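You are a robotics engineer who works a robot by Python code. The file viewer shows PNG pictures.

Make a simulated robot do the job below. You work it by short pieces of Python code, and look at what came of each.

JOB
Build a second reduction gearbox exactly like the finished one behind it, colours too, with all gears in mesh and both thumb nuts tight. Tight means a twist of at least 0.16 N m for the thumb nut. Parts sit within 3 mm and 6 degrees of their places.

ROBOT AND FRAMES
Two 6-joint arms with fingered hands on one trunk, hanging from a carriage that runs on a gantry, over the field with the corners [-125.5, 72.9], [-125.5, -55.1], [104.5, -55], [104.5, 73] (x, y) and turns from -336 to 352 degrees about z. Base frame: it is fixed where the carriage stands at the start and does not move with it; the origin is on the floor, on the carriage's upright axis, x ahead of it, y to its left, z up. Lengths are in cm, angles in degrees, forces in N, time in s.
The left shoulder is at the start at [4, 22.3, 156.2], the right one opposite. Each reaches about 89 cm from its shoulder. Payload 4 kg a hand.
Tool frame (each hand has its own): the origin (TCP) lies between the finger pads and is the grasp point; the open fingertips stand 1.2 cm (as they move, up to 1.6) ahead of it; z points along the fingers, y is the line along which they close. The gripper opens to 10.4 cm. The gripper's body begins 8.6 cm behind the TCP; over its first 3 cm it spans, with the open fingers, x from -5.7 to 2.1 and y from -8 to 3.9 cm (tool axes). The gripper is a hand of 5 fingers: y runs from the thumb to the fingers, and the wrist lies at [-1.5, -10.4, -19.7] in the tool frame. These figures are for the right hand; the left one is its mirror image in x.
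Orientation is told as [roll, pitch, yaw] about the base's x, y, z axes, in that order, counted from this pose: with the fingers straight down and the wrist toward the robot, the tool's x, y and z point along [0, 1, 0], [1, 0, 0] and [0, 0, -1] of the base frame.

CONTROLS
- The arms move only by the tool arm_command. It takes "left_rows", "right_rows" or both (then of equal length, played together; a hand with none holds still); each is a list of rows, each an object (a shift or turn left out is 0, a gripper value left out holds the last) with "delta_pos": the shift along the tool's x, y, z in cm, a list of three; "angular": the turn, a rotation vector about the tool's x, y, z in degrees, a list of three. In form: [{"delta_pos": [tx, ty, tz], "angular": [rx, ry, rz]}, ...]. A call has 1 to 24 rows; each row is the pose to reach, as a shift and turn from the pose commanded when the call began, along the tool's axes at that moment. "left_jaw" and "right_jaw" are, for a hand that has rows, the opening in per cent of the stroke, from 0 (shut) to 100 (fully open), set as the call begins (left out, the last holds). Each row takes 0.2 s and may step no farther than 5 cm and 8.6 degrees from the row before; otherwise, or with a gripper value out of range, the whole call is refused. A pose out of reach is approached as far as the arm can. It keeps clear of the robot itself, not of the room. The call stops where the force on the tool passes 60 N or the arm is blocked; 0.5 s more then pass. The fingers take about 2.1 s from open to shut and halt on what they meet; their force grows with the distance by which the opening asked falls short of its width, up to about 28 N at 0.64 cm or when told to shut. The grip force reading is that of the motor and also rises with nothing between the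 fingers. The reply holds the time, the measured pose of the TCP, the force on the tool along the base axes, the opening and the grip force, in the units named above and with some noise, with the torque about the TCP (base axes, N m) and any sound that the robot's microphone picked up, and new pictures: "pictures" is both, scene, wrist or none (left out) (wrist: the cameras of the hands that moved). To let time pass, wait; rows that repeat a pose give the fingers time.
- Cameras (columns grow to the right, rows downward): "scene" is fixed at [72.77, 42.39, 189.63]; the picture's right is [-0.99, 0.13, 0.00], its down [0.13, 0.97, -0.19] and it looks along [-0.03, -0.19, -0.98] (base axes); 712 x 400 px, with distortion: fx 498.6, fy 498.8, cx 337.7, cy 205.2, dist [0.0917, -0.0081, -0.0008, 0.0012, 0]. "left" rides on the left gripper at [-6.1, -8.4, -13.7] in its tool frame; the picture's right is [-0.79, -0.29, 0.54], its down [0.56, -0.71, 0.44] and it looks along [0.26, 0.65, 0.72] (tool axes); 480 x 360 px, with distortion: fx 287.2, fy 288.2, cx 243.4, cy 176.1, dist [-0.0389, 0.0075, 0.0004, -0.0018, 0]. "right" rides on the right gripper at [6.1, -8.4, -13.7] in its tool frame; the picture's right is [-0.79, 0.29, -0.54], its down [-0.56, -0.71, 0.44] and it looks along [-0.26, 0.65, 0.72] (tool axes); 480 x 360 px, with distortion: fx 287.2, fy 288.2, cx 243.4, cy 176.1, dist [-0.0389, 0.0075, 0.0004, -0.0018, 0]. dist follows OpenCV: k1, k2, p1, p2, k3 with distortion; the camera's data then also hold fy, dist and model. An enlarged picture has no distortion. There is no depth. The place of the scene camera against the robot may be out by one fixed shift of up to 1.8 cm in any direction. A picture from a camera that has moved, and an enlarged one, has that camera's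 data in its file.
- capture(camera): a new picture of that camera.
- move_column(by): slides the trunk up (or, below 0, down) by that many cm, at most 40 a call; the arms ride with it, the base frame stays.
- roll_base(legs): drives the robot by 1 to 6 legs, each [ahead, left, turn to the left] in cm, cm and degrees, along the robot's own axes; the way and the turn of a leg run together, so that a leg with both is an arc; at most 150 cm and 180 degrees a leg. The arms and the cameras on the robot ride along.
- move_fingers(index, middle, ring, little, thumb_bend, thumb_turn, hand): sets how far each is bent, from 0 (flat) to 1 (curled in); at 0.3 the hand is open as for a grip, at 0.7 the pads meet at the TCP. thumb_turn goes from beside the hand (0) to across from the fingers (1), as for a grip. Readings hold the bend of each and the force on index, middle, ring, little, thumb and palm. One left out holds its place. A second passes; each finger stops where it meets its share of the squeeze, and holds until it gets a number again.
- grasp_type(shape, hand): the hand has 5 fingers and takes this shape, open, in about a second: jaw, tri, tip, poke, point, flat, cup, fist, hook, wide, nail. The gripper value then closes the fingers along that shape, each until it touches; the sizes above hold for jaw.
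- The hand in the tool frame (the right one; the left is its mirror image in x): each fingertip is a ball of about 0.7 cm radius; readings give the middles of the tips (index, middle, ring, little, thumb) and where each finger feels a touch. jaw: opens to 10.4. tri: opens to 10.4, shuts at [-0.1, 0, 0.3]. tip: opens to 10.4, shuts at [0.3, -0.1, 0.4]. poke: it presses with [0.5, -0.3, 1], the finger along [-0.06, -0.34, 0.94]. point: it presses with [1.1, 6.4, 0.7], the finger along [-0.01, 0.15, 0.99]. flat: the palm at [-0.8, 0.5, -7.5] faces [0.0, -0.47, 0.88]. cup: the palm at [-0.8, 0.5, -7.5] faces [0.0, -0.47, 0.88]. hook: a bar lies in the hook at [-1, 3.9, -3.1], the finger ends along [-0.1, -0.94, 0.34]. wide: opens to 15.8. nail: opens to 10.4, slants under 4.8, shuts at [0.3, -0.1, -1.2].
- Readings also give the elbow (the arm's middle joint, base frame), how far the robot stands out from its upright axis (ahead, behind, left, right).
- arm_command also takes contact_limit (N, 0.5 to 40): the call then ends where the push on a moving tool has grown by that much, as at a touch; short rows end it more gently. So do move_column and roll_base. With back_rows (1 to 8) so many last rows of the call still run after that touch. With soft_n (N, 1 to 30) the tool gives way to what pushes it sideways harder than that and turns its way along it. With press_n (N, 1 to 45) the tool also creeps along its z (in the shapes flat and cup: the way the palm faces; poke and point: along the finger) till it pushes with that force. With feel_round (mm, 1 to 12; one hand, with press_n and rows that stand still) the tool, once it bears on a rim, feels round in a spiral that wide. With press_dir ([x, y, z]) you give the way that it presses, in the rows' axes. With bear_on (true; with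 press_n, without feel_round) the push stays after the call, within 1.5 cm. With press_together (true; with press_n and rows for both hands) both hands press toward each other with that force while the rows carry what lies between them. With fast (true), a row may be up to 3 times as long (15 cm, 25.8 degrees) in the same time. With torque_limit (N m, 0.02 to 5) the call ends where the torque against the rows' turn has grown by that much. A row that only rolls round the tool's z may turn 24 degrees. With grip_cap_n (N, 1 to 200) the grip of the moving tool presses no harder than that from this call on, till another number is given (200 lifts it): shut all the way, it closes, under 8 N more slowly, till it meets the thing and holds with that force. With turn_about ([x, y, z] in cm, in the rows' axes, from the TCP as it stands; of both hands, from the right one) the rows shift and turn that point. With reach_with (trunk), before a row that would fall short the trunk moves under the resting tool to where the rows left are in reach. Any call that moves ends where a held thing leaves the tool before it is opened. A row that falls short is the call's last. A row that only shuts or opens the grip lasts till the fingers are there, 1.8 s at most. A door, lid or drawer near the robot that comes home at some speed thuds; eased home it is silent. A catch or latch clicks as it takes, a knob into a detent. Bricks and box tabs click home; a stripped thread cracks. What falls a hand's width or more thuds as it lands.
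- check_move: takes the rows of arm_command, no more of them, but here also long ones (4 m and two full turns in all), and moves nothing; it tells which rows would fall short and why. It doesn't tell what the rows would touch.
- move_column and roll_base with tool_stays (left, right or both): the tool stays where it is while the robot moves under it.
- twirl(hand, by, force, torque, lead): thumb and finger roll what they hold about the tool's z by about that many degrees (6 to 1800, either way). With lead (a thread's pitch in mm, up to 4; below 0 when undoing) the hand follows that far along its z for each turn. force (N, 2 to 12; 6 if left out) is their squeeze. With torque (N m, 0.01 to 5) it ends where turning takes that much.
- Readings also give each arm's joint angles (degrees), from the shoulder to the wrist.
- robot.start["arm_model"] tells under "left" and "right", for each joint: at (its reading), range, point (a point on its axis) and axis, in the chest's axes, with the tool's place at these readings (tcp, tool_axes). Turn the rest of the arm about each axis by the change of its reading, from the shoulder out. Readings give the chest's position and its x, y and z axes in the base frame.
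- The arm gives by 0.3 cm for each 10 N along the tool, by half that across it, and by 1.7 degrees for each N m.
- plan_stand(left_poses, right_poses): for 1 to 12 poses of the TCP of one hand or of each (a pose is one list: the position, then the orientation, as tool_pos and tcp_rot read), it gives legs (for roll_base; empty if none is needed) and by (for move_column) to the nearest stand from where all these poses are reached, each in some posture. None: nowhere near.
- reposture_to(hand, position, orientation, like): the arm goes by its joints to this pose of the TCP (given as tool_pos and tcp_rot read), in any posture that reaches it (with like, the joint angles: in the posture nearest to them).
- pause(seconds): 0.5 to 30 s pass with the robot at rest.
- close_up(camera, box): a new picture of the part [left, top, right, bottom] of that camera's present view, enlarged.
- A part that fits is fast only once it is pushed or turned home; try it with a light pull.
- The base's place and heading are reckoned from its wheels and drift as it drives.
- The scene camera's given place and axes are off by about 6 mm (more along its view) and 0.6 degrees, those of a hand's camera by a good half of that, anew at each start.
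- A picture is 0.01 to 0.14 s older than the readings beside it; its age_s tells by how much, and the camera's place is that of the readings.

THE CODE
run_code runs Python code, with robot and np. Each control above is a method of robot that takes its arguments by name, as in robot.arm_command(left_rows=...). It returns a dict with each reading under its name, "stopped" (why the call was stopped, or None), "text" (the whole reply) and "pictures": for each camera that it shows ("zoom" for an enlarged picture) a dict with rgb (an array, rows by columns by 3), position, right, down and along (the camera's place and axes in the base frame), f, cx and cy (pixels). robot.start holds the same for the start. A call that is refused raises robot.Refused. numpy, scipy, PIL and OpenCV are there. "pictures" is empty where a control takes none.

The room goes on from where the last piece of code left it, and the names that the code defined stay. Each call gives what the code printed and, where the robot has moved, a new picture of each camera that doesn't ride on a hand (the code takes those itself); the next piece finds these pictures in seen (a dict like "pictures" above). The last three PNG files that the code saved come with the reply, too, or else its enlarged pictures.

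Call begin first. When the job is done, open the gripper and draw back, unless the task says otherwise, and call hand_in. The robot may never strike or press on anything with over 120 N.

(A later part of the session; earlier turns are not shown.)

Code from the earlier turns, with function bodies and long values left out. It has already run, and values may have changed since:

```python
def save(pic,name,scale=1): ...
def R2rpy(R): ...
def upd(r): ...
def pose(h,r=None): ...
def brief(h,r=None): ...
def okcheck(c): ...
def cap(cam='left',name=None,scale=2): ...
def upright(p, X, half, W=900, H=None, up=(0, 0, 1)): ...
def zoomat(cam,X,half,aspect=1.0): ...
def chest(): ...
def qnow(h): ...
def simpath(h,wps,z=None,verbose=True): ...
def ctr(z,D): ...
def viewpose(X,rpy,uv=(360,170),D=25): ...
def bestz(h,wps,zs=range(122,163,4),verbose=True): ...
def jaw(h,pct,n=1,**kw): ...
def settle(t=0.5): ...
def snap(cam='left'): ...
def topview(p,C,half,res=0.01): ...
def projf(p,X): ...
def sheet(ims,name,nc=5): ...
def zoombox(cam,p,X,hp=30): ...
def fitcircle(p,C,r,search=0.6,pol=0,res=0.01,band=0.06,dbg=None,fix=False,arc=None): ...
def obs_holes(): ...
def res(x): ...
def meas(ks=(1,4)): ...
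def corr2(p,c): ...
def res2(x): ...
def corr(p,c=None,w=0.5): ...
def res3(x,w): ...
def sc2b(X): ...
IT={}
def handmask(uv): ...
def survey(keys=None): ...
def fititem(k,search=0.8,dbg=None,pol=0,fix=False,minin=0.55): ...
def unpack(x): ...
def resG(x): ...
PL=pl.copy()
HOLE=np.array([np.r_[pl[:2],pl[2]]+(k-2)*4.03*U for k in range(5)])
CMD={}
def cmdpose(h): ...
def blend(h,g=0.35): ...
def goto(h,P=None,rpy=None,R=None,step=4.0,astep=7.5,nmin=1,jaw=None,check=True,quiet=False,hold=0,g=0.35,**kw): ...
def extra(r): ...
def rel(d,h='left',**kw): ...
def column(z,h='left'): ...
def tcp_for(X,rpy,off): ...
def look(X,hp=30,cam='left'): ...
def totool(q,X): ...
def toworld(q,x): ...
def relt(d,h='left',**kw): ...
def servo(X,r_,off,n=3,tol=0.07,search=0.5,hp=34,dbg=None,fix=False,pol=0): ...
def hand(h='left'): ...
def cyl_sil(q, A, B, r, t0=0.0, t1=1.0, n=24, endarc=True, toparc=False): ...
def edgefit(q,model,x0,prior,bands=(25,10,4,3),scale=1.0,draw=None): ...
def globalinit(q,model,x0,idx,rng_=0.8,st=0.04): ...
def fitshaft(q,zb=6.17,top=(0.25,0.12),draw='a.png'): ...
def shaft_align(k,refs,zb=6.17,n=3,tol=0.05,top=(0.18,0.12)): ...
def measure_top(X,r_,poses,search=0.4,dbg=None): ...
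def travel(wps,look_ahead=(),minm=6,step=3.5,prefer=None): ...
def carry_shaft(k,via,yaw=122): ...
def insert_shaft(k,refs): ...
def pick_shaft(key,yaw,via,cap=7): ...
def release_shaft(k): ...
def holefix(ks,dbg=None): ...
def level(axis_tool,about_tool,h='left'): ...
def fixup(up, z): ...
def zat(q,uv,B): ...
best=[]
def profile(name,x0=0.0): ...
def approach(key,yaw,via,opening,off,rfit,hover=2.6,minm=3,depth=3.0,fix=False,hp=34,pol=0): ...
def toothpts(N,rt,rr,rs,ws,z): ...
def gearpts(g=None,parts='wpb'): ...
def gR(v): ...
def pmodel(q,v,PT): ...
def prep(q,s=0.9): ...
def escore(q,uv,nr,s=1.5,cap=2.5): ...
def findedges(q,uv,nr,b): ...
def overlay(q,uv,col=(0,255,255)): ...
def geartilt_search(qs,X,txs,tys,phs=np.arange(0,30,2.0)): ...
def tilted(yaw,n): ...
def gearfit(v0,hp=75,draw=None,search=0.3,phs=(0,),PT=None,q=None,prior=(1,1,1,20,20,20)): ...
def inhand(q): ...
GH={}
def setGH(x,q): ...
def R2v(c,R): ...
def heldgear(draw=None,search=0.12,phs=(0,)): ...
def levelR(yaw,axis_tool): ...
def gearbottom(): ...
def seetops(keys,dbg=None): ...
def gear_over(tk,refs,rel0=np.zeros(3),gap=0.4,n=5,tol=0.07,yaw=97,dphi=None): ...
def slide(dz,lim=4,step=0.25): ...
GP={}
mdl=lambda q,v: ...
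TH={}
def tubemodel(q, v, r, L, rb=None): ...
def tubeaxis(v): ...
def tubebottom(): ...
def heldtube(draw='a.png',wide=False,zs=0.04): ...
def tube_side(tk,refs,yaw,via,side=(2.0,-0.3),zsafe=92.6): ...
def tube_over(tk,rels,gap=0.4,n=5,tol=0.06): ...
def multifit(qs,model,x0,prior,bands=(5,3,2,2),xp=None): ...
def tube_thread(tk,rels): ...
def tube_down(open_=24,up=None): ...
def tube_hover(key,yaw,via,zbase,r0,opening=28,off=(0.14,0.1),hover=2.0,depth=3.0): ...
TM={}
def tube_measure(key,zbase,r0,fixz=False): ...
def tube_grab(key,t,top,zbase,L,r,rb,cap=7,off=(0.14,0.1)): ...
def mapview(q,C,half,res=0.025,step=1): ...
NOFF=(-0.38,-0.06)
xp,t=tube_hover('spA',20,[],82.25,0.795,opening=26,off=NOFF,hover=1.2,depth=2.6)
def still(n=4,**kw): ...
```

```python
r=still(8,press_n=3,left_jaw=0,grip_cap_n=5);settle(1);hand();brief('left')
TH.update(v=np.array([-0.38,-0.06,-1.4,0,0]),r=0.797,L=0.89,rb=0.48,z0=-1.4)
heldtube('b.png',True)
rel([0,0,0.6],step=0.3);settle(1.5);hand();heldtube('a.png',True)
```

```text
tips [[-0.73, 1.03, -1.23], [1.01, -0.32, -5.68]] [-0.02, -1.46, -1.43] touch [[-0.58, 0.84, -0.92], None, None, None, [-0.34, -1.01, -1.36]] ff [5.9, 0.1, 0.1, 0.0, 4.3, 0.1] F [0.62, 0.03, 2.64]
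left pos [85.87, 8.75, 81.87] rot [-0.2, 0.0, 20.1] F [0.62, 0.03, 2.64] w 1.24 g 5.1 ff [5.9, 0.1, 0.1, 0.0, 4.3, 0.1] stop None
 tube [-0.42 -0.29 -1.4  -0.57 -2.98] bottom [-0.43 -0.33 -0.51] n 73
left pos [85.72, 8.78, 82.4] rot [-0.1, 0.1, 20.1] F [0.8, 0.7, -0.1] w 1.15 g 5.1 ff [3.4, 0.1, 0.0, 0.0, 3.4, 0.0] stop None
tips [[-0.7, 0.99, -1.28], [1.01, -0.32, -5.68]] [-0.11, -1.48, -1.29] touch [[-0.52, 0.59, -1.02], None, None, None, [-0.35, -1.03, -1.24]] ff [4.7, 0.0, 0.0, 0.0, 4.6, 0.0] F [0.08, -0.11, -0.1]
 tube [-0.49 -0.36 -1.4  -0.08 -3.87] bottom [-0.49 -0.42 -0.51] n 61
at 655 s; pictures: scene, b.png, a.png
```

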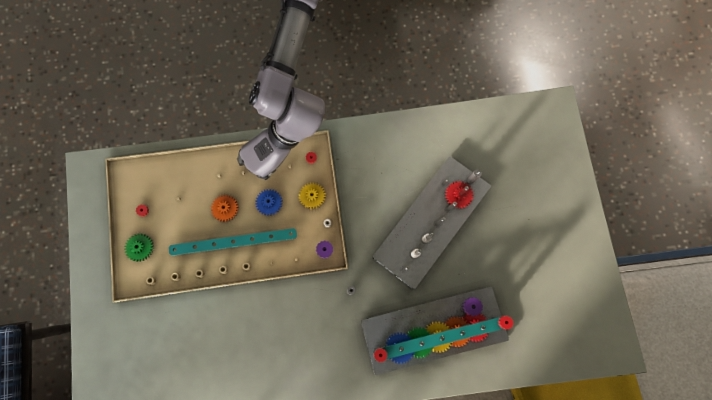

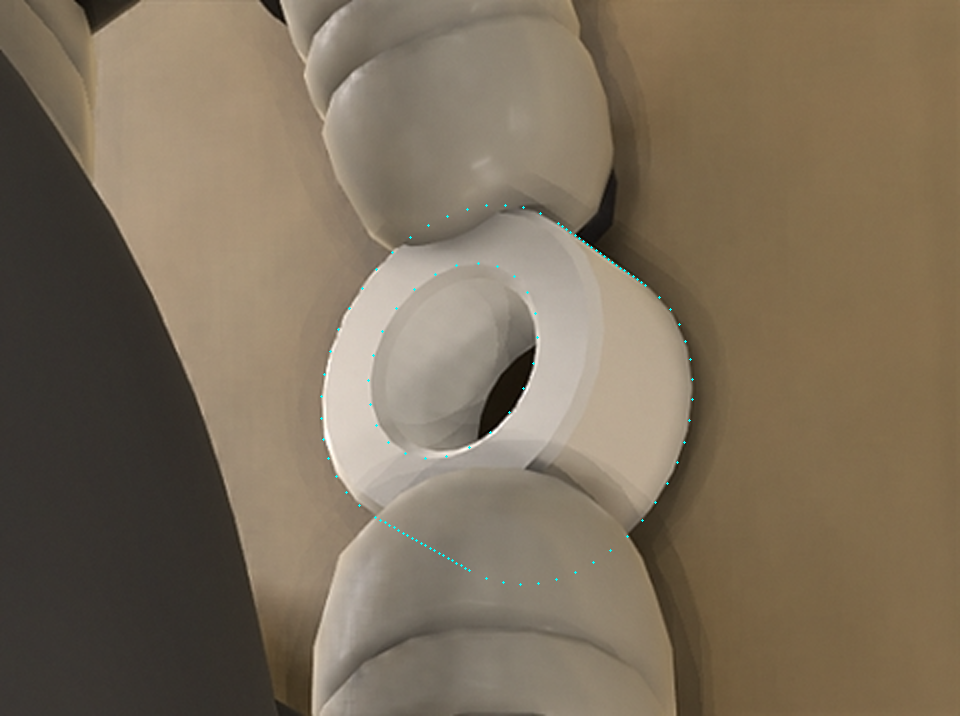

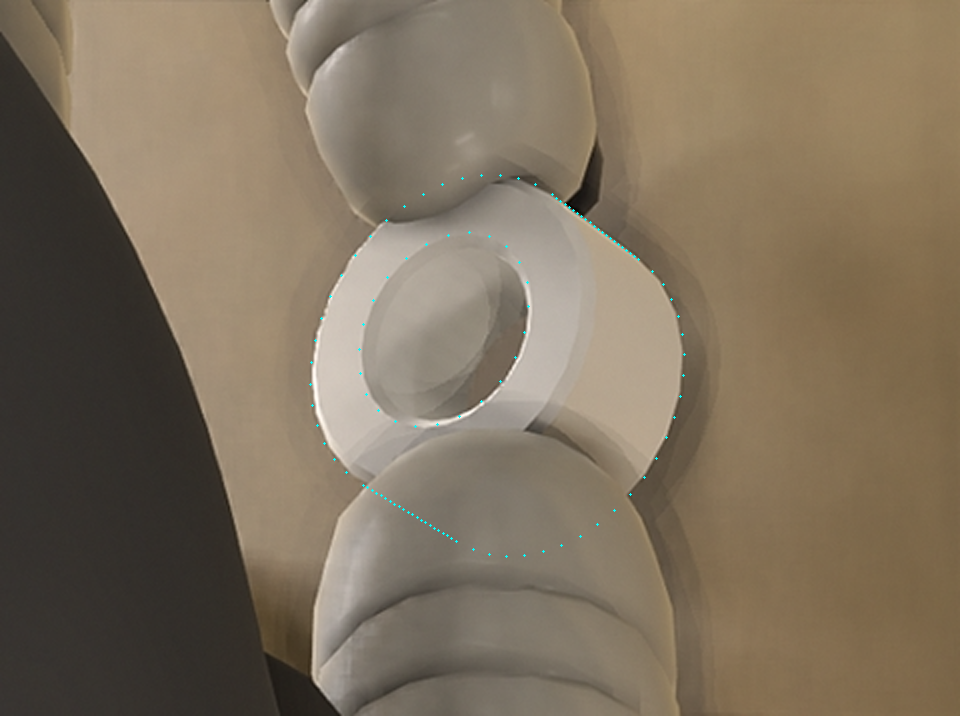

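```python
TH['z0']=-1.3;TH['v']=np.array([-0.44,-0.29,-1.3,0,-2.])
rel([0,0,3],step=0.8,quiet=True);settle();hand();rel([0,0,8],step=2,quiet=True)
def tube_side(tk,refs,yaw,via,side=(2.0,-0.3),zsafe=92.6,low=1.2):
    Rp=levelR(yaw,tubeaxis(TH['v']));rp=R2rpy(Rp);Pa=IT[tk]+[0,0,0.9]-Rp@tubebottom()
    s_=Rp@np.array([side[0],side[1],0]);s_[2]=0;zs=max(zsafe+max(tubebottom()[2],low),Pa[2]+0.5)
    Pa2=Pa.copy();Pa2[2]=max(Pa[2],91.6+low)
    travel([(np.r_[v_[:2],zs],r_) for v_,r_ in via]+[(np.r_[Pa[:2]+s_[:2],zs],rp),(Pa2+s_,rp)],[(Pa,rp),(Pa-[0,0,5],rp)],step=2.5)
    settle();hand();dbg=[];o=seetops([tk]+refs,dbg);sheet(dbg,'c.png');heldtube('a.png',True)
    if tk not in o: raise RuntimeError('target not seen')
    return {k:o[tk]-o[k] for k in refs if k in o}
rels=tube_side('t1',['t2','t3'],97,[([80,16],[0,0,60]),([60,22],[0,0,97])],low=0);print(rels)
e=tube_over('t1',rels)
```

```text
tips [[-0.7, 0.99, -1.28], [1.01, -0.32, -5.68]] [-0.11, -1.48, -1.29] touch [[-0.5, 0.53, -1.07], None, None, None, [-0.19, -0.92, -1.36]] ff [4.6, 0.0, 0.1, 0.1, 4.6, 0.0] F [-0.01, -0.25, -0.39]
left pos [45.03, 25.09, 91.62] rot [0.2, -2.0, 96.8] F [1.1, 0.7, -1.4] w 1.05 g 5.4 ff [4.4, 0.0, 0.1, 0.1, 4.4, 0.0] stop None
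tips [[-0.65, 1.04, -1.27], [1.01, -0.32, -5.68]] [-0.08, -1.53, -1.3] touch [[-0.47, 0.59, -1.15], None, None, None, [-0.27, -0.88, -1.32]] ff [4.5, 0.0, 0.0, 0.1, 4.4, 0.0] F [0.57, -0.21, -0.16]
 tops {'t2': [0.07, -0.06]}
 tube [-0.46 -0.26 -1.3  -0.36 -2.91] bottom [-0.46 -0.31 -0.41] n 75
Traceback (most recent call last):
  File "code89", line 12, in <module>
    rels=tube_side('t1',['t2','t3'],97,[([80,16],[0,0,60]),([60,22],[0,0,97])],low=0);print(rels)
  File "code89", line 10, in tube_side
    if tk not in o: raise RuntimeError('target not seen')
                    ^^^^^^^^^^^^^^^^^^^^^^^^^^^^^^^^^^^^^
RuntimeError: target not seen
at 665 s; pictures: scene, c.png, a.png
```

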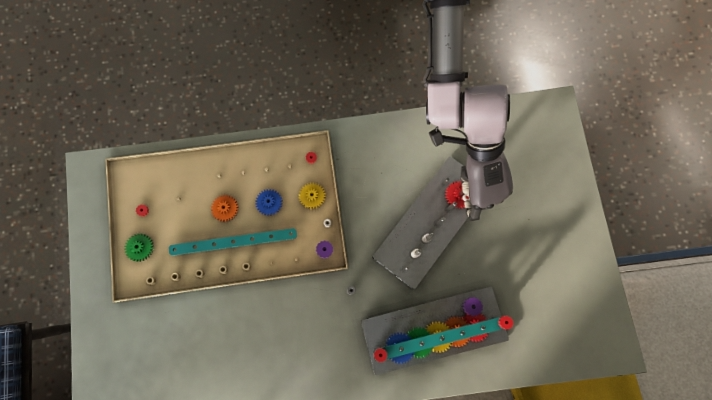

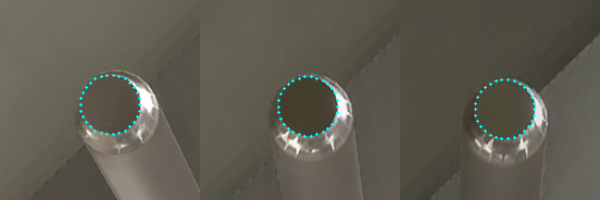

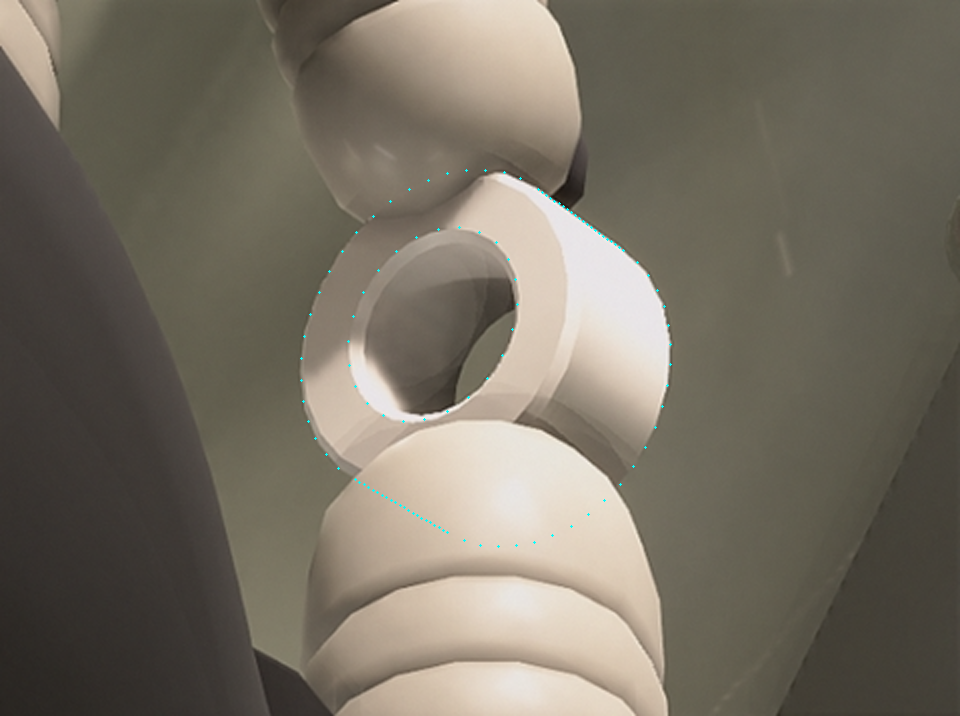

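```python
def seetops(keys,dbg=None):
    o={}
    for k in keys:
        X=IT[k];q=look(X);W,rr,inl=fitcircle(q,X,{'stA':0.19,'stB':0.19,'pin':0.295}.get(k,0.273),search=0.4,fix=True,dbg=dbg)
        if inl>0.52: o[k]=W-X
    print(' tops',{k:v[:2].round(2).tolist() for k,v in o.items()});return o
o=seetops(['t1','t2','t3']);rels={k:o['t1']-o[k] for k in ('t2','t3') if k in o};print(rels)
ok=tube_thread('t1',rels);print(ok)
```

```text
tops {'t1': [0.1, -0.04], 't2': [0.07, -0.06], 't3': [0.05, -0.09]}
{'t2': array([0.02, 0.02, 0.  ]), 't3': array([0.05, 0.04, 0.  ])}
 tube [-0.46 -0.26 -1.3  -0.28 -2.9 ] bottom [-0.46 -0.31 -0.41] n 72
 tops {'t2': [0.08, -0.07], 't3': [0.05, -0.1]}
 err [ 2.06  0.59 -1.02] tilt 0.9
 tube [-0.41 -0.24 -1.3  -0.14 -3.7 ] bottom [-0.41 -0.29 -0.41] n 76
 tops {'t2': [0.01, -0.05], 't3': [-0.04, -0.09]}
 err [ 0.04 -0.39 -0.3 ] tilt 1.6
 tube [-0.41 -0.24 -1.3  -0.06 -3.85] bottom [-0.41 -0.3  -0.41] n 73
 tops {'t2': [-0.04, -0.03], 't3': [-0.07, -0.07]}
 err [ 0.02  0.01 -0.13] tilt 0.5
left pos [47.35, 25.66, 89.34] rot [-0.2, -3.4, 96.7] F [-0.5, -0.7, -0.6] w 1.01 g 5.1 ff [4.7, 0.1, 0.1, 0.1, 4.6, 0.0] stop None
tips [[-0.7, 0.96, -1.23], [1.01, -0.32, -5.68]] [-0.02, -1.55, -1.27] touch [[-0.51, 0.59, -0.94], None, None, None, [-0.26, -0.99, -1.27]] ff [4.8, 0.1, 0.0, 0.0, 4.6, 0.0] F [-0.25, 0.01, 0.06]
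 tube [-0.44 -0.33 -1.3   0.63 -2.45] bottom [-0.43 -0.37 -0.41] n 67
depth [ 0.23 -0.13 -0.81]
True
at 672 s; pictures: scene, a.png, b.png
```

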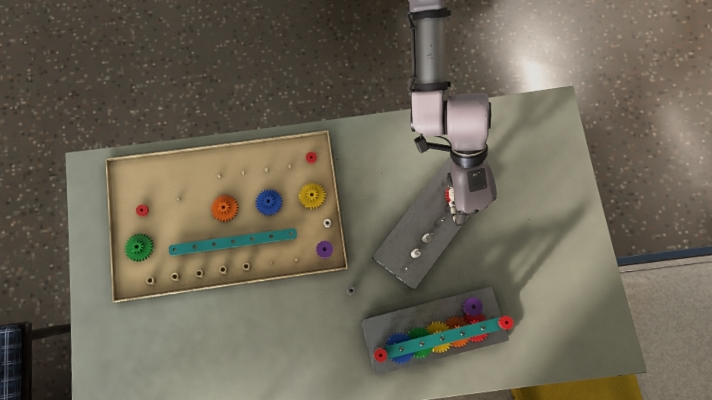

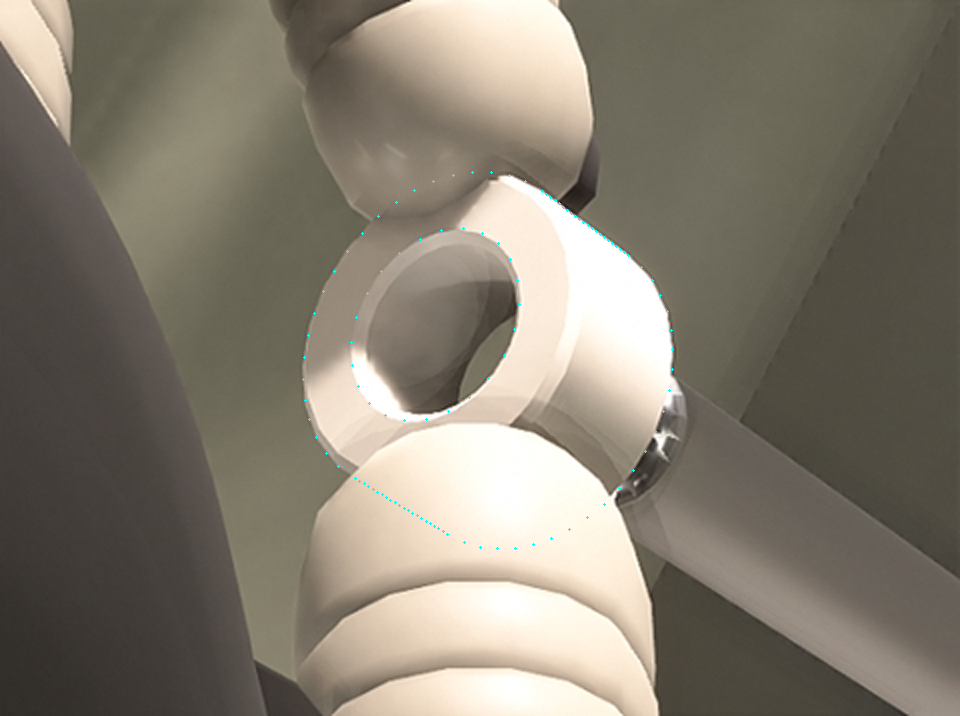

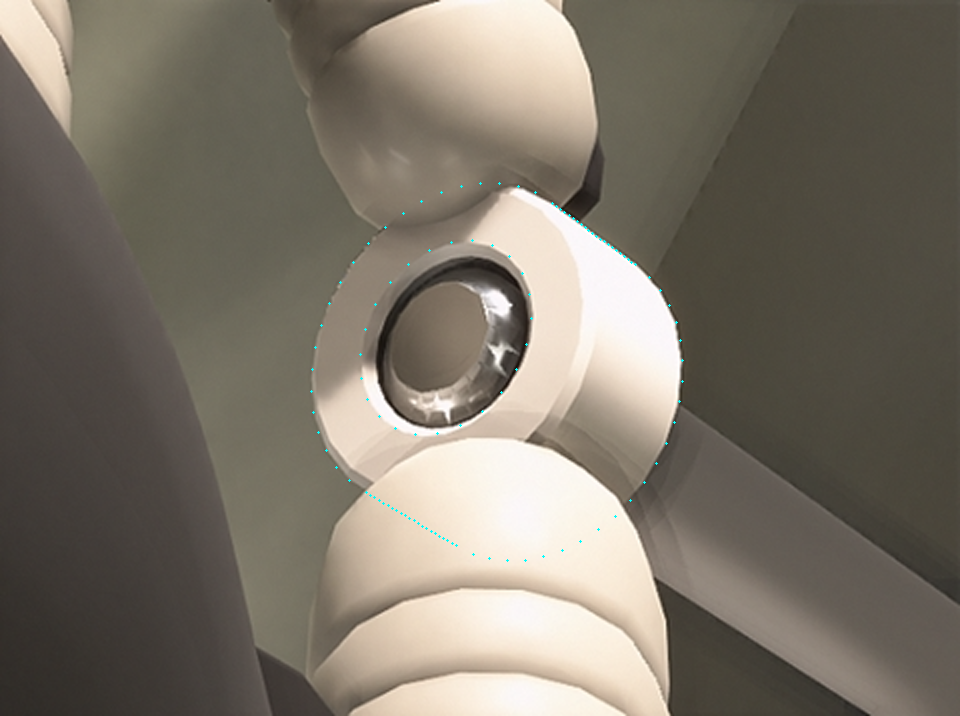

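```python
r=slide(3.2,lim=2.6,step=0.2);print('bottom',toworld(corr(snap()),tubebottom()))
r=jaw('left',20);extra(r);settle();hand();rel([0,0,93.5-pose('left')[0][2]],step=0.6,contact_limit=4);rel([-1.5,-2,0],quiet=True);settle()
q=look(HOLE[1]+[0,0,1],60);save(q,'a.png',2)
x,n,q=gearfit(GP['red'],hp=60,phs=np.arange(-6,7,2));GP['red']=x
```

```text
left pos [47.04, 25.64, 86.14] rot [-0.3, -3.4, 96.8] F [-0.9, 0.9, 0.3] w 1.0 g 5.2 ff [5.0, 0.0, 0.0, 0.1, 4.8, 0.1] stop None
tips [[-0.64, 1.12, -1.24], [1.01, -0.32, -5.68]] [-0.14, -1.51, -1.27] touch [[-0.58, 0.65, -1.12], None, None, None, [-0.28, -0.87, -1.29]] ff [5.5, 0.0, 0.1, 0.0, 5.2, 0.0] F [-0.77, 0.15, -0.07]
bottom [47.66 25.34 86.51]
tips [[-0.69, 1.7, -1.18], [1.01, -0.45, -4.76]] [-0.1, -1.92, -1.24] touch None ff [0.0, 0.1, 0.0, 0.1, 0.1, 0.0] F [0.24, -0.1, 0.15]
left pos [47.4, 25.53, 93.39] rot [-0.2, -3.4, 96.8] F [-0.2, 0.7, 0.4] w 2.05 g 0.1 ff [0.1, 0.0, 0.0, 0.0, 0.0, 0.0] stop None
 gear [ 44.7   22.71  85.63  -0.05   0.35 130.21] n 288 tool c [ 1.13 -1.37  7.95] axis [ 0.01 -0.06  1.  ]
at 683 s; pictures: scene, a.png
```

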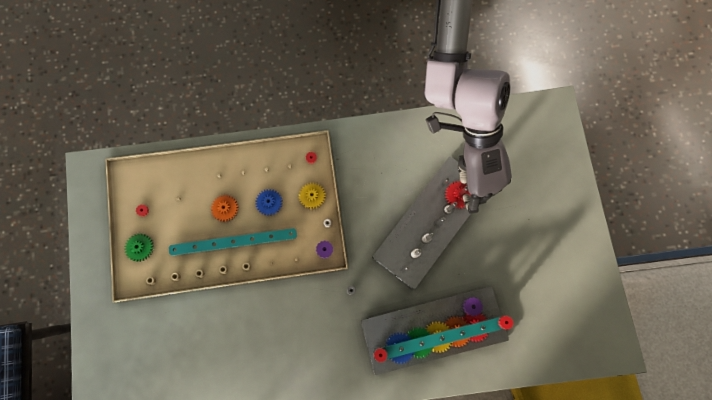

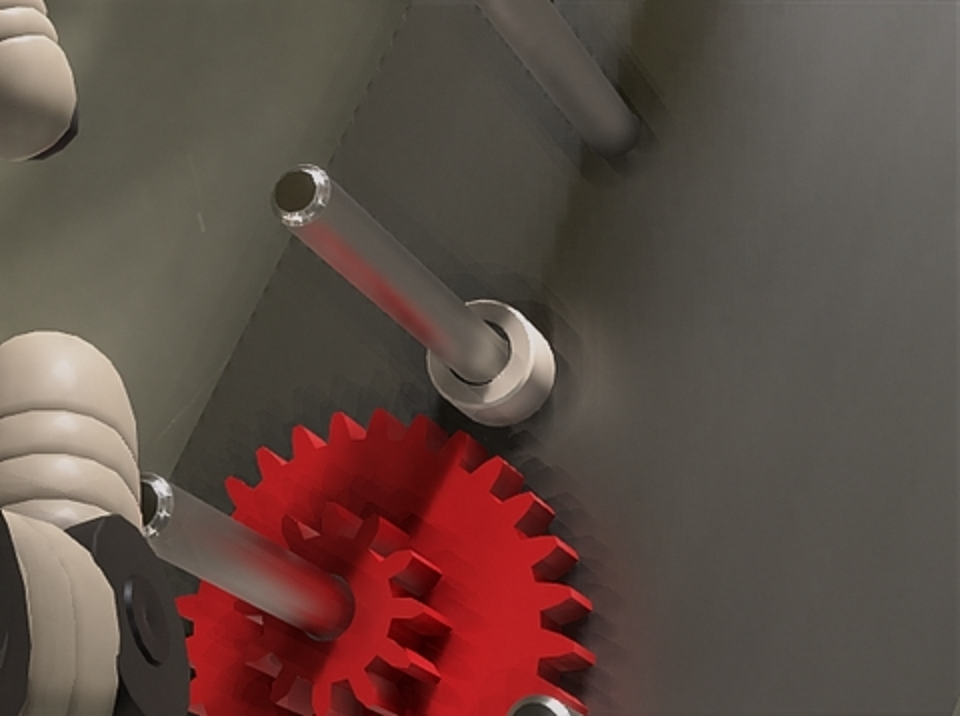

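```python
GOFF=np.array([-0.40,-0.08])
def gear_nail_hover(key,yaw,via,opening=36):
    rp=[0,0,yaw];X=IT[key];P=tcp_for(X,rp,[GOFF[0],GOFF[1],1.2]);jaw('left',opening)
    travel(via+[(P+[0,0,4],rp),(P,rp)],[(P-[0,0,2.8],rp),(P+[0,0,8],rp)],minm=2)
    x=np.r_[X,0,0,0]
    for zt in (None,-1.1):
        if zt is not None: relt([0,0,t[2]-zt],step=0.5,contact_limit=3,quiet=True)
        for i in range(3):
            settle();x,n,q=gearfit(x,hp=80,draw='a.png',search=0.42 if zt is None and i==0 else 0.24)
            if n<150: raise RuntimeError('gear not found')
            t=totool(q,x[:3]);e=t[:2]-GOFF
            if np.linalg.norm(e)<(0.2 if zt is None else 0.1) or i==2: break
            relt([e[0],e[1],0],quiet=True)
    r=still(5,press_n=3);hand();x,n,q=gearfit(x,hp=80,draw='a.png',search=0.12);return x
rel([0,0,1.5],quiet=True)
x=gear_nail_hover('orange',55,[([62,20,95],[0,0,95]),([85,19,94],[0,0,65])])
```

```text
left pos [94.96, 18.72, 85.23] rot [0.1, 0.2, 55.1] F [-1.1, -0.7, 0.3] w 3.66 g 0.0 ff [0.0, 0.0, 0.0, 0.0, 0.0, 0.0] stop None
 gear [95.19 18.32 84.04  0.16  0.08  0.04] n 316 tool c [-0.4  -0.23  1.19] axis [0. 0. 1.]
 gear [95.21 18.4  83.95  0.24  0.02  0.04] n 255 tool c [-0.37 -0.18 -1.1 ] axis [0.   0.01 1.  ]
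 gear [95.3  18.37 83.94  0.12  0.16  0.01] n 262 tool c [-0.33 -0.1  -1.12] axis [0. 0. 1.]
tips [[-0.84, 2.38, -1.19], [0.94, -0.4, -4.75]] [0.01, -2.64, -1.3] touch [[-1.14, 1.98, -0.48], None, None, None, None] ff [2.6, 0.1, 0.1, 0.1, 0.0, 0.0] F [-0.13, -0.39, 2.28]
 gear [95.29 18.32 83.99  0.1   0.14  0.1 ] n 251 tool c [-0.33 -0.19 -1.33] axis [0. 0. 1.]
at 695 s; pictures: scene, a.png
```

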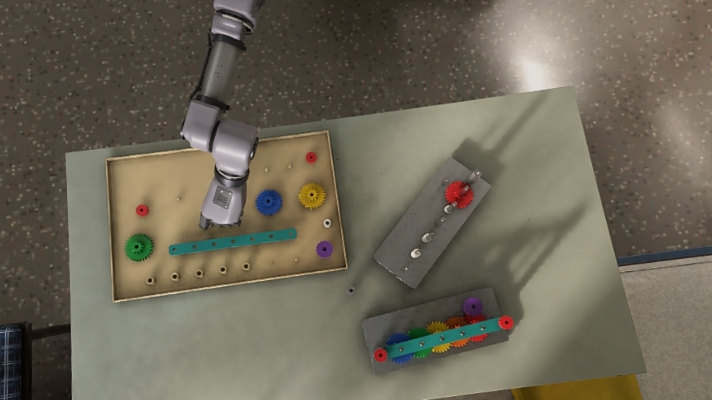

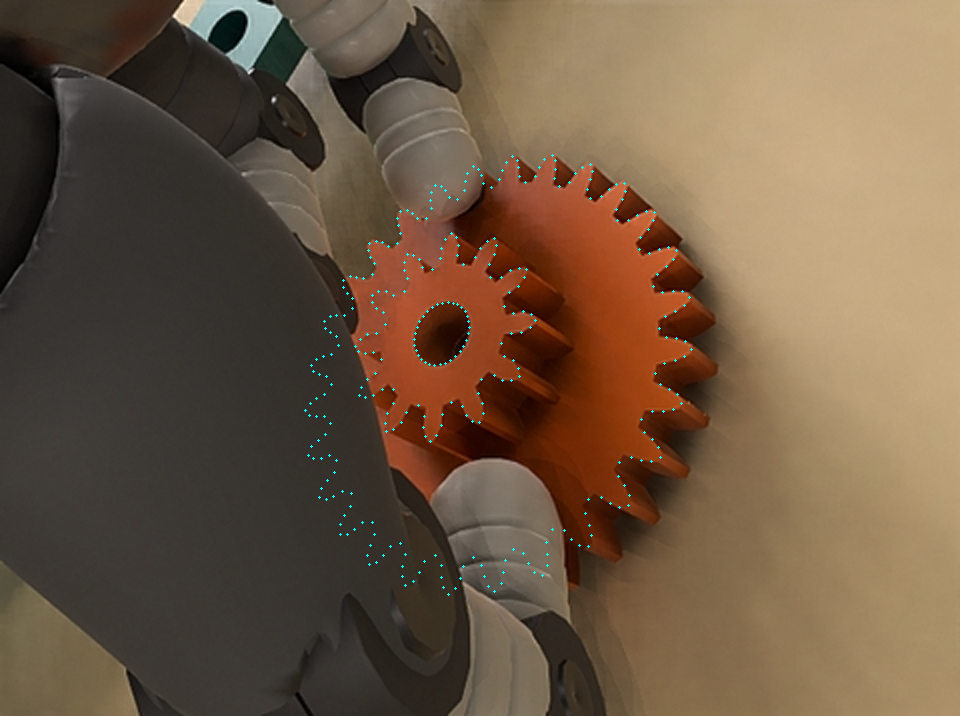

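```python
def gear_nail_close(x,cap=7,tilt=-1.5):
    r=upd(robot.arm_command(left_rows=[dict(delta_pos=[0,0,0],angular=[tilt,0,0])]*4,press_n=4));CMD['left']=None;hand()
    still(8,press_n=4,left_jaw=0,grip_cap_n=cap);settle(1);hand();brief('left')
    x,n,q=gearfit(x,hp=80,draw='b.png',search=0.12,phs=(-4,-2,0,2,4));setGH(x,q)
    rel([0,0,0.5],step=0.25);settle(2);hand();return heldgear('a.png',phs=(-2,0,2))
x,q=gear_nail_close(x)
```

```text
tips [[-0.82, 2.5, -1.09], [0.94, -0.4, -4.75]] [-0.11, -2.68, -1.26] touch [[-1.17, 2.17, -0.47], None, None, None, [-0.42, -2.4, -0.61]] ff [1.4, 0.1, 0.0, 0.0, 1.8, 0.1] F [-0.1, -0.77, 5.03]
tips [[-0.72, 1.57, -1.17], [1.08, -0.23, -5.79]] [0.04, -1.9, -1.38] touch [[-0.79, 1.23, -1.0], None, None, None, [-0.26, -1.65, -1.02]] ff [6.7, 0.0, 0.0, 0.1, 9.8, 0.0] F [-0.42, -1.29, 5.24]
left pos [94.99, 18.71, 82.66] rot [-0.2, -1.6, 55.2] F [-0.42, -1.29, 5.24] w 2.22 g 7.2 ff [6.7, 0.0, 0.0, 0.1, 9.8, 0.0] stop None
 gear [95.32 18.36 84.01  0.18  0.08 -1.11] n 247 tool c [-0.42 -0.14 -1.36] axis [ 0.01 -0.03  1.  ]
left pos [95.01, 18.73, 82.97] rot [-0.2, -1.6, 55.2] F [0.1, 0.6, -0.7] w 2.16 g 2.8 ff [3.3, 0.0, 0.0, 0.0, 2.9, 0.0] stop None
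tips [[-0.72, 1.57, -1.17], [1.03, -0.39, -5.52]] [-0.02, -2.01, -1.33] touch [[-0.69, 1.21, -1.15], None, None, None, [-0.36, -1.47, -1.34]] ff [3.1, 0.0, 0.1, 0.0, 3.0, 0.1] F [-0.16, -0.05, -0.28]
 gear [95.33 18.29 84.25  2.45 -0.07 -1.24] n 261 tool c [-0.42 -0.19 -1.28] axis [0.03 0.01 1.  ]
at 702 s; pictures: scene, b.png, a.png
```

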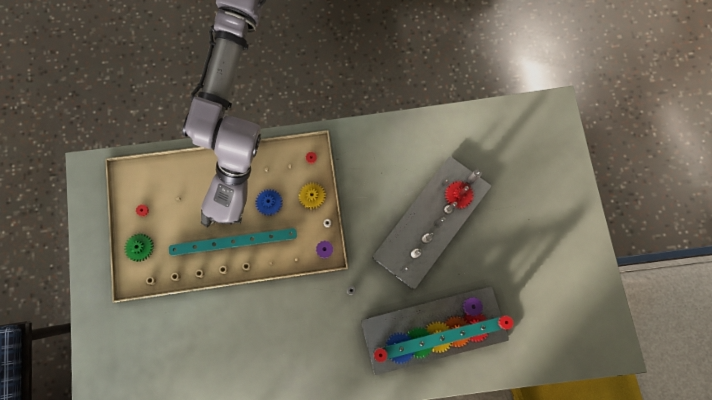

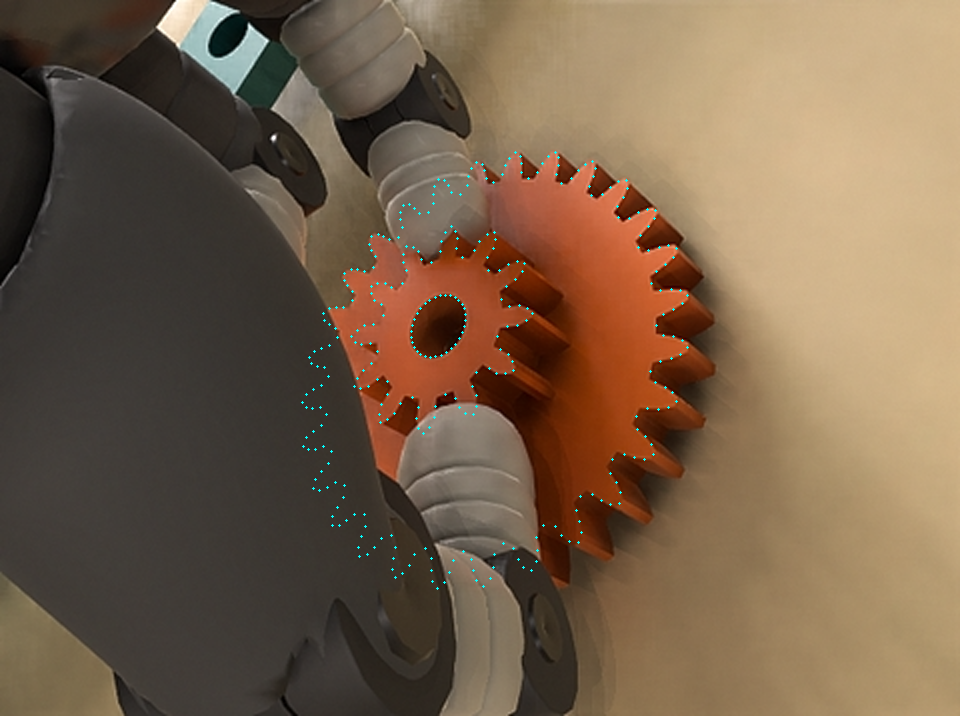

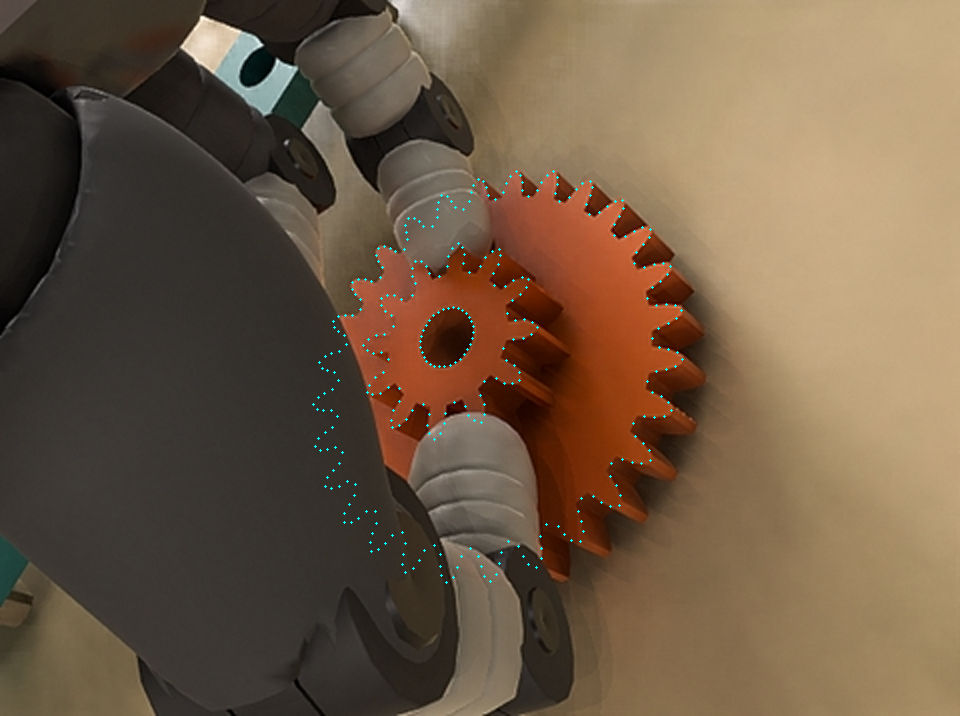

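```python
settle(3);hand();x,q=heldgear()
for i in range(3):
    r=rel([0,0,0.5],step=0.25,quiet=True);settle(1);hand();x,q=heldgear('a.png')
    if r['stopped']: print(r['stopped']);break
settle(3);hand();x,q=heldgear('a.png');brief('left')
```

```text
tips [[-0.74, 1.69, -1.1], [1.01, -0.44, -5.47]] [-0.07, -1.95, -1.21] touch [[-0.77, 1.24, -1.13], None, None, None, [-0.39, -1.46, -1.31]] ff [2.8, 0.0, 0.0, 0.1, 2.7, 0.1] F [0.06, 0.03, -0.32]
 gear [95.34 18.26 84.43  1.74  2.55  0.95] n 253 tool c [-0.48 -0.14 -1.22] axis [ 0.06 -0.03  1.  ]
tips [[-0.72, 1.61, -1.18], [1.01, -0.44, -5.47]] [-0.07, -1.95, -1.21] touch [[-0.71, 1.18, -1.17], None, None, None, [-0.35, -1.48, -1.36]] ff [2.9, 0.0, 0.0, 0.0, 2.8, 0.0] F [-0.02, 0.03, -0.41]
 gear [95.28 18.27 84.88  1.95  0.49  0.32] n 257 tool c [-0.45 -0.18 -1.27] axis [ 0.03 -0.01  1.  ]
tips [[-0.72, 1.61, -1.18], [1.01, -0.44, -5.47]] [-0.02, -2.0, -1.3] touch [[-0.66, 1.22, -0.99], None, None, None, [-0.25, -1.49, -1.3]] ff [3.1, 0.0, 0.0, 0.0, 2.9, 0.0] F [0.0, 0.05, -0.02]
 gear [95.22 18.47 85.21  1.13  0.19 -2.18] n 255 tool c [-0.4  -0.18 -1.3 ] axis [ 0.02 -0.02  1.  ]
tips [[-0.72, 1.61, -1.18], [1.01, -0.44, -5.47]] [-0.02, -2.0, -1.3] touch [[-0.71, 1.18, -1.15], None, None, None, [-0.19, -1.52, -1.25]] ff [3.1, 0.0, 0.0, 0.1, 3.0, 0.0] F [-0.27, 0.06, -0.33]
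 gear [95.13 18.34 85.77  1.11  0.27 -2.12] n 257 tool c [-0.4  -0.18 -1.3 ] axis [ 0.02 -0.02  1.  ]
tips [[-0.72, 1.61, -1.18], [1.01, -0.44, -5.47]] [-0.16, -2.05, -1.36] touch [[-0.71, 1.19, -1.19], None, None, None, [-0.29, -1.54, -1.28]] ff [3.4, 0.1, 0.0, 0.0, 3.3, 0.0] F [-0.19, -0.01, -0.25]
 gear [95.18 18.31 85.78  0.44  0.15  0.21] n 247 tool c [-0.46 -0.17 -1.31] axis [ 0.01 -0.03  1.  ]
left pos [94.81, 18.7, 84.47] rot [-0.3, -1.7, 55.2] F [-0.19, -0.01, -0.25] w 2.19 g 3.2 ff [3.4, 0.1, 0.0, 0.0, 3.3, 0.0] stop None
at 713 s; pictures: scene, a.png
```

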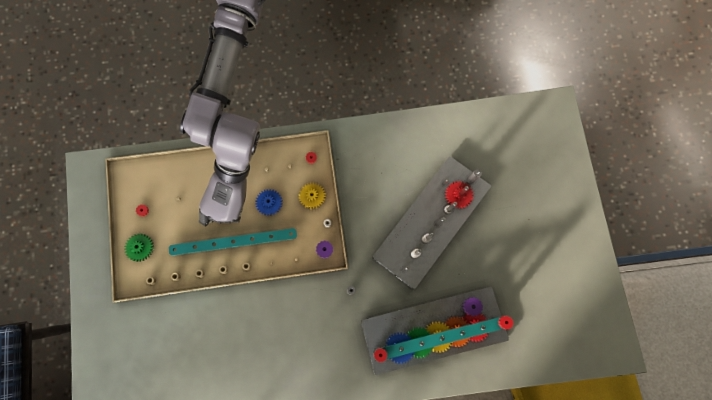

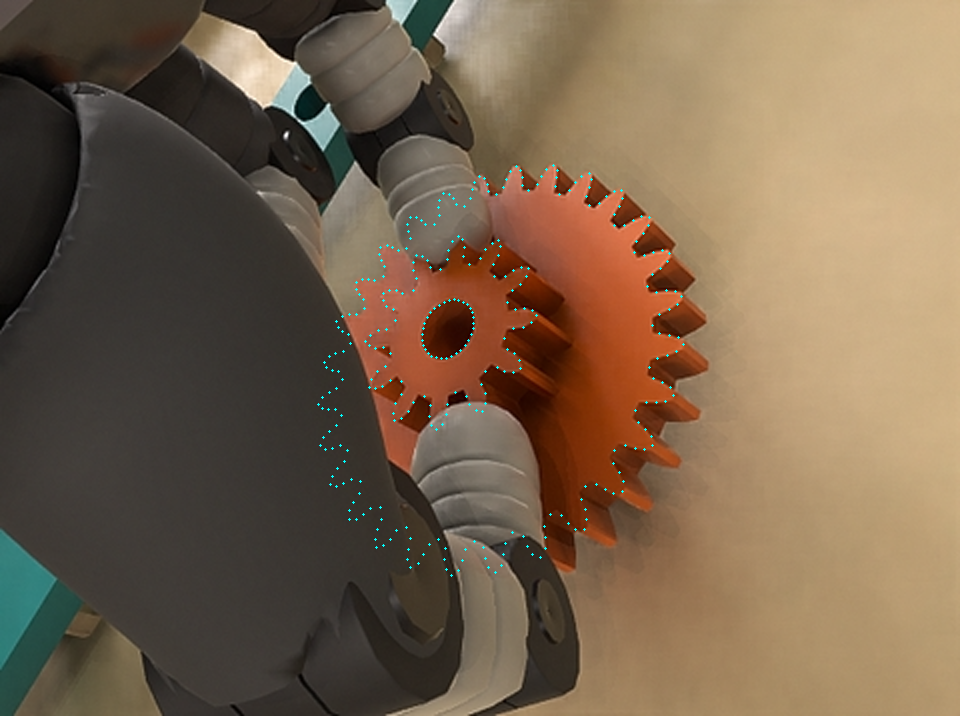

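```python
def meshphase(k,prev):
    th=np.degrees(PL[3]);ap=(prev[5]-th+15)%30-15
    return (th+180-ap*12/28+180/28)%(360/28)
def wrap(a,p): return (a+p/2)%p-p/2
def gear_side(k,refs,prev,via,yaw0=104):
    tk='t%d'%k;Rp=levelR(yaw0,-GH['R'][:,2]);ph=R2v(np.zeros(3),Rp@GH['R'])[5];yaw=yaw0+wrap(meshphase(k,prev)-ph,360/28);print('yaw',yaw)
    Rp=levelR(yaw,-GH['R'][:,2]);rp=R2rpy(Rp);Pa=IT[tk]+[0,0,1.5]-Rp@gearbottom();side=Rp@np.array([4.0,-0.8,0]);side[2]=0
    travel([(np.r_[v_[:2],93.2],r_) for v_,r_ in via]+[(np.r_[Pa[:2]+side[:2],93.2],rp),(Pa+side,rp)],[(Pa,rp),(Pa-[0,0,7],rp)],step=2)
    settle();hand();x,q=heldgear('a.png',search=0.18,phs=(-4,-2,0,2,4));dbg=[];o=seetops([tk]+refs,dbg);sheet(dbg,'c.png')
    if tk not in o: raise RuntimeError('target not seen')
    return o
rel([0,0,8.5],step=1,quiet=True);hand()
o=gear_side(1,['t2','t3'],GP['red'],[([80,19],[0,0,70]),([60,23],[0,0,100])])
```

```text
tips [[-0.72, 1.61, -1.18], [1.01, -0.44, -5.47]] [-0.16, -2.05, -1.36] touch [[-0.74, 1.25, -1.19], None, None, None, [-0.22, -1.56, -1.21]] ff [3.2, 0.0, 0.0, 0.0, 3.0, 0.0] F [-0.8, 0.5, 0.1]
yaw 107.4402846897581
left pos [43.46, 23.46, 92.45] rot [-0.7, -1.7, 107.4] F [-0.7, 0.0, 0.3] w 2.19 g 3.5 ff [2.7, 0.0, 0.0, 0.0, 2.5, 0.1] stop None
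tips [[-0.72, 1.61, -1.18], [1.01, -0.44, -5.47]] [-0.02, -1.9, -1.25] touch [[-0.69, 1.18, -1.14], None, None, None, [-0.22, -1.5, -1.24]] ff [2.8, 0.0, 0.0, 0.1, 2.5, 0.0] F [-0.05, 0.45, -0.08]
 gear [43.97 23.43 93.7   1.19 -0.02 51.45] n 247 tool c [-0.43 -0.2  -1.26] axis [ 0.01 -0.01  1.  ]
 tops {'t1': [0.07, -0.11], 't2': [0.06, -0.15], 't3': [0.02, -0.17]}
at 723 s; pictures: scene, a.png, c.png
```

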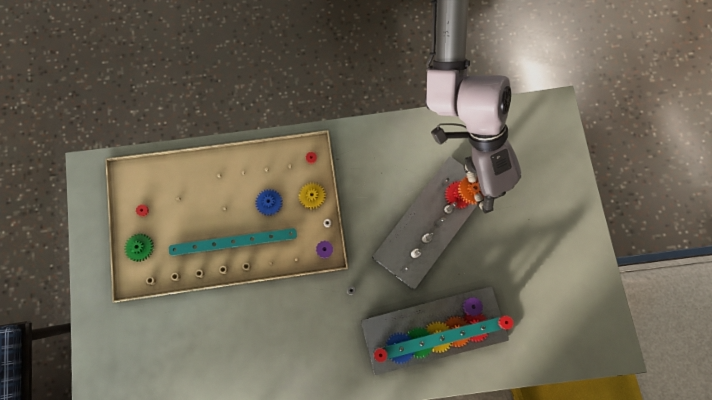

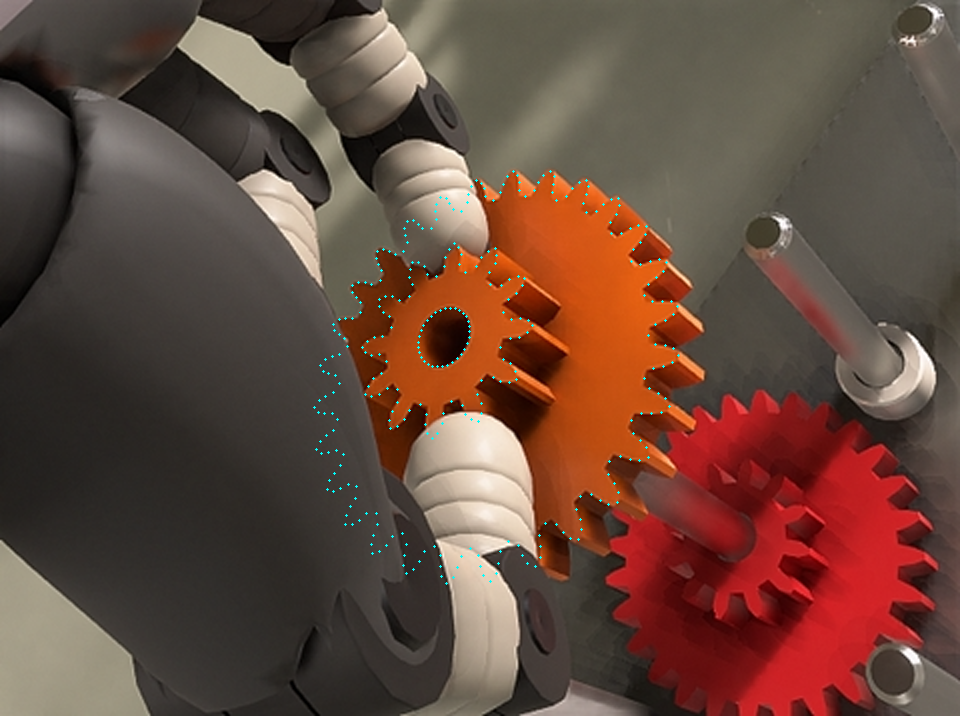

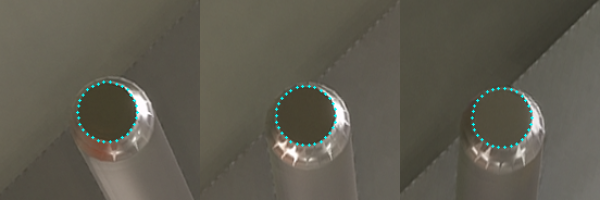

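```python
heldgear.__defaults__=(None,0.12,(-2.5,0,2.5))
def gear_thread(k,o,refs):
    tk='t%d'%k;refs=[r_ for r_ in refs if r_ in o];rel0=o[tk]-np.mean([o[r_] for r_ in refs],0)
    e,x=gear_over(tk,refs,rel0,tol=0.06)
    r=rel([e[0],e[1],e[2]-0.4-0.8],step=0.08,contact_limit=2.4);settle();hand();x,q=heldgear('b.png');d=toworld(q,gearbottom())-IT[tk];print('depth',d);return d[2]<-0.55
ok=gear_thread(1,o,['t2','t3']);print(ok)
```

```text
gear [43.95 23.43 93.68  1.21 -0.05 51.38] n 255 tool c [-0.42 -0.18 -1.24] axis [ 0.   -0.01  1.  ]
 tops {'t2': [0.05, -0.15], 't3': [0.01, -0.17]}
 err [ 3.65  1.91 -0.95] tilt 1.2
 gear [47.6  25.36 93.11 -0.38 -0.19 51.35] n 242 tool c [-0.43 -0.19 -1.25] axis [-0.   -0.01  1.  ]
 tops {'t2': [0.05, -0.09], 't3': [0.02, -0.12]}
 err [ 0.    0.08 -0.37] tilt 0.4
 gear [47.59 25.62 92.83 -0.36 -0.22 51.36] n 246 tool c [-0.43 -0.19 -1.26] axis [-0.   -0.01  1.  ]
 tops {'t2': [0.02, 0.07], 't3': [-0.01, 0.05]}
 err [-0.02 -0.01 -0.09] tilt 0.4
left pos [47.04, 25.54, 90.42] rot [0.0, -0.2, 107.4] F [-0.2, -0.2, -0.2] w 2.19 g 2.9 ff [2.8, 0.0, 0.0, 0.0, 2.5, 0.0] stop None
tips [[-0.72, 1.61, -1.18], [1.01, -0.44, -5.47]] [-0.02, -1.9, -1.25] touch [[-0.7, 1.15, -1.22], None, None, None, [-0.2, -1.51, -1.33]] ff [2.7, 0.0, 0.0, 0.0, 2.4, 0.0] F [0.49, -0.03, -0.13]
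 gear [47.54 25.51 91.66 -0.48  0.47 51.46] n 237 tool c [-0.44 -0.21 -1.28] axis [ 0.01 -0.01  1.  ]
depth [-0.01  0.01 -0.68]
True
at 731 s; pictures: scene, a.png, b.png
```

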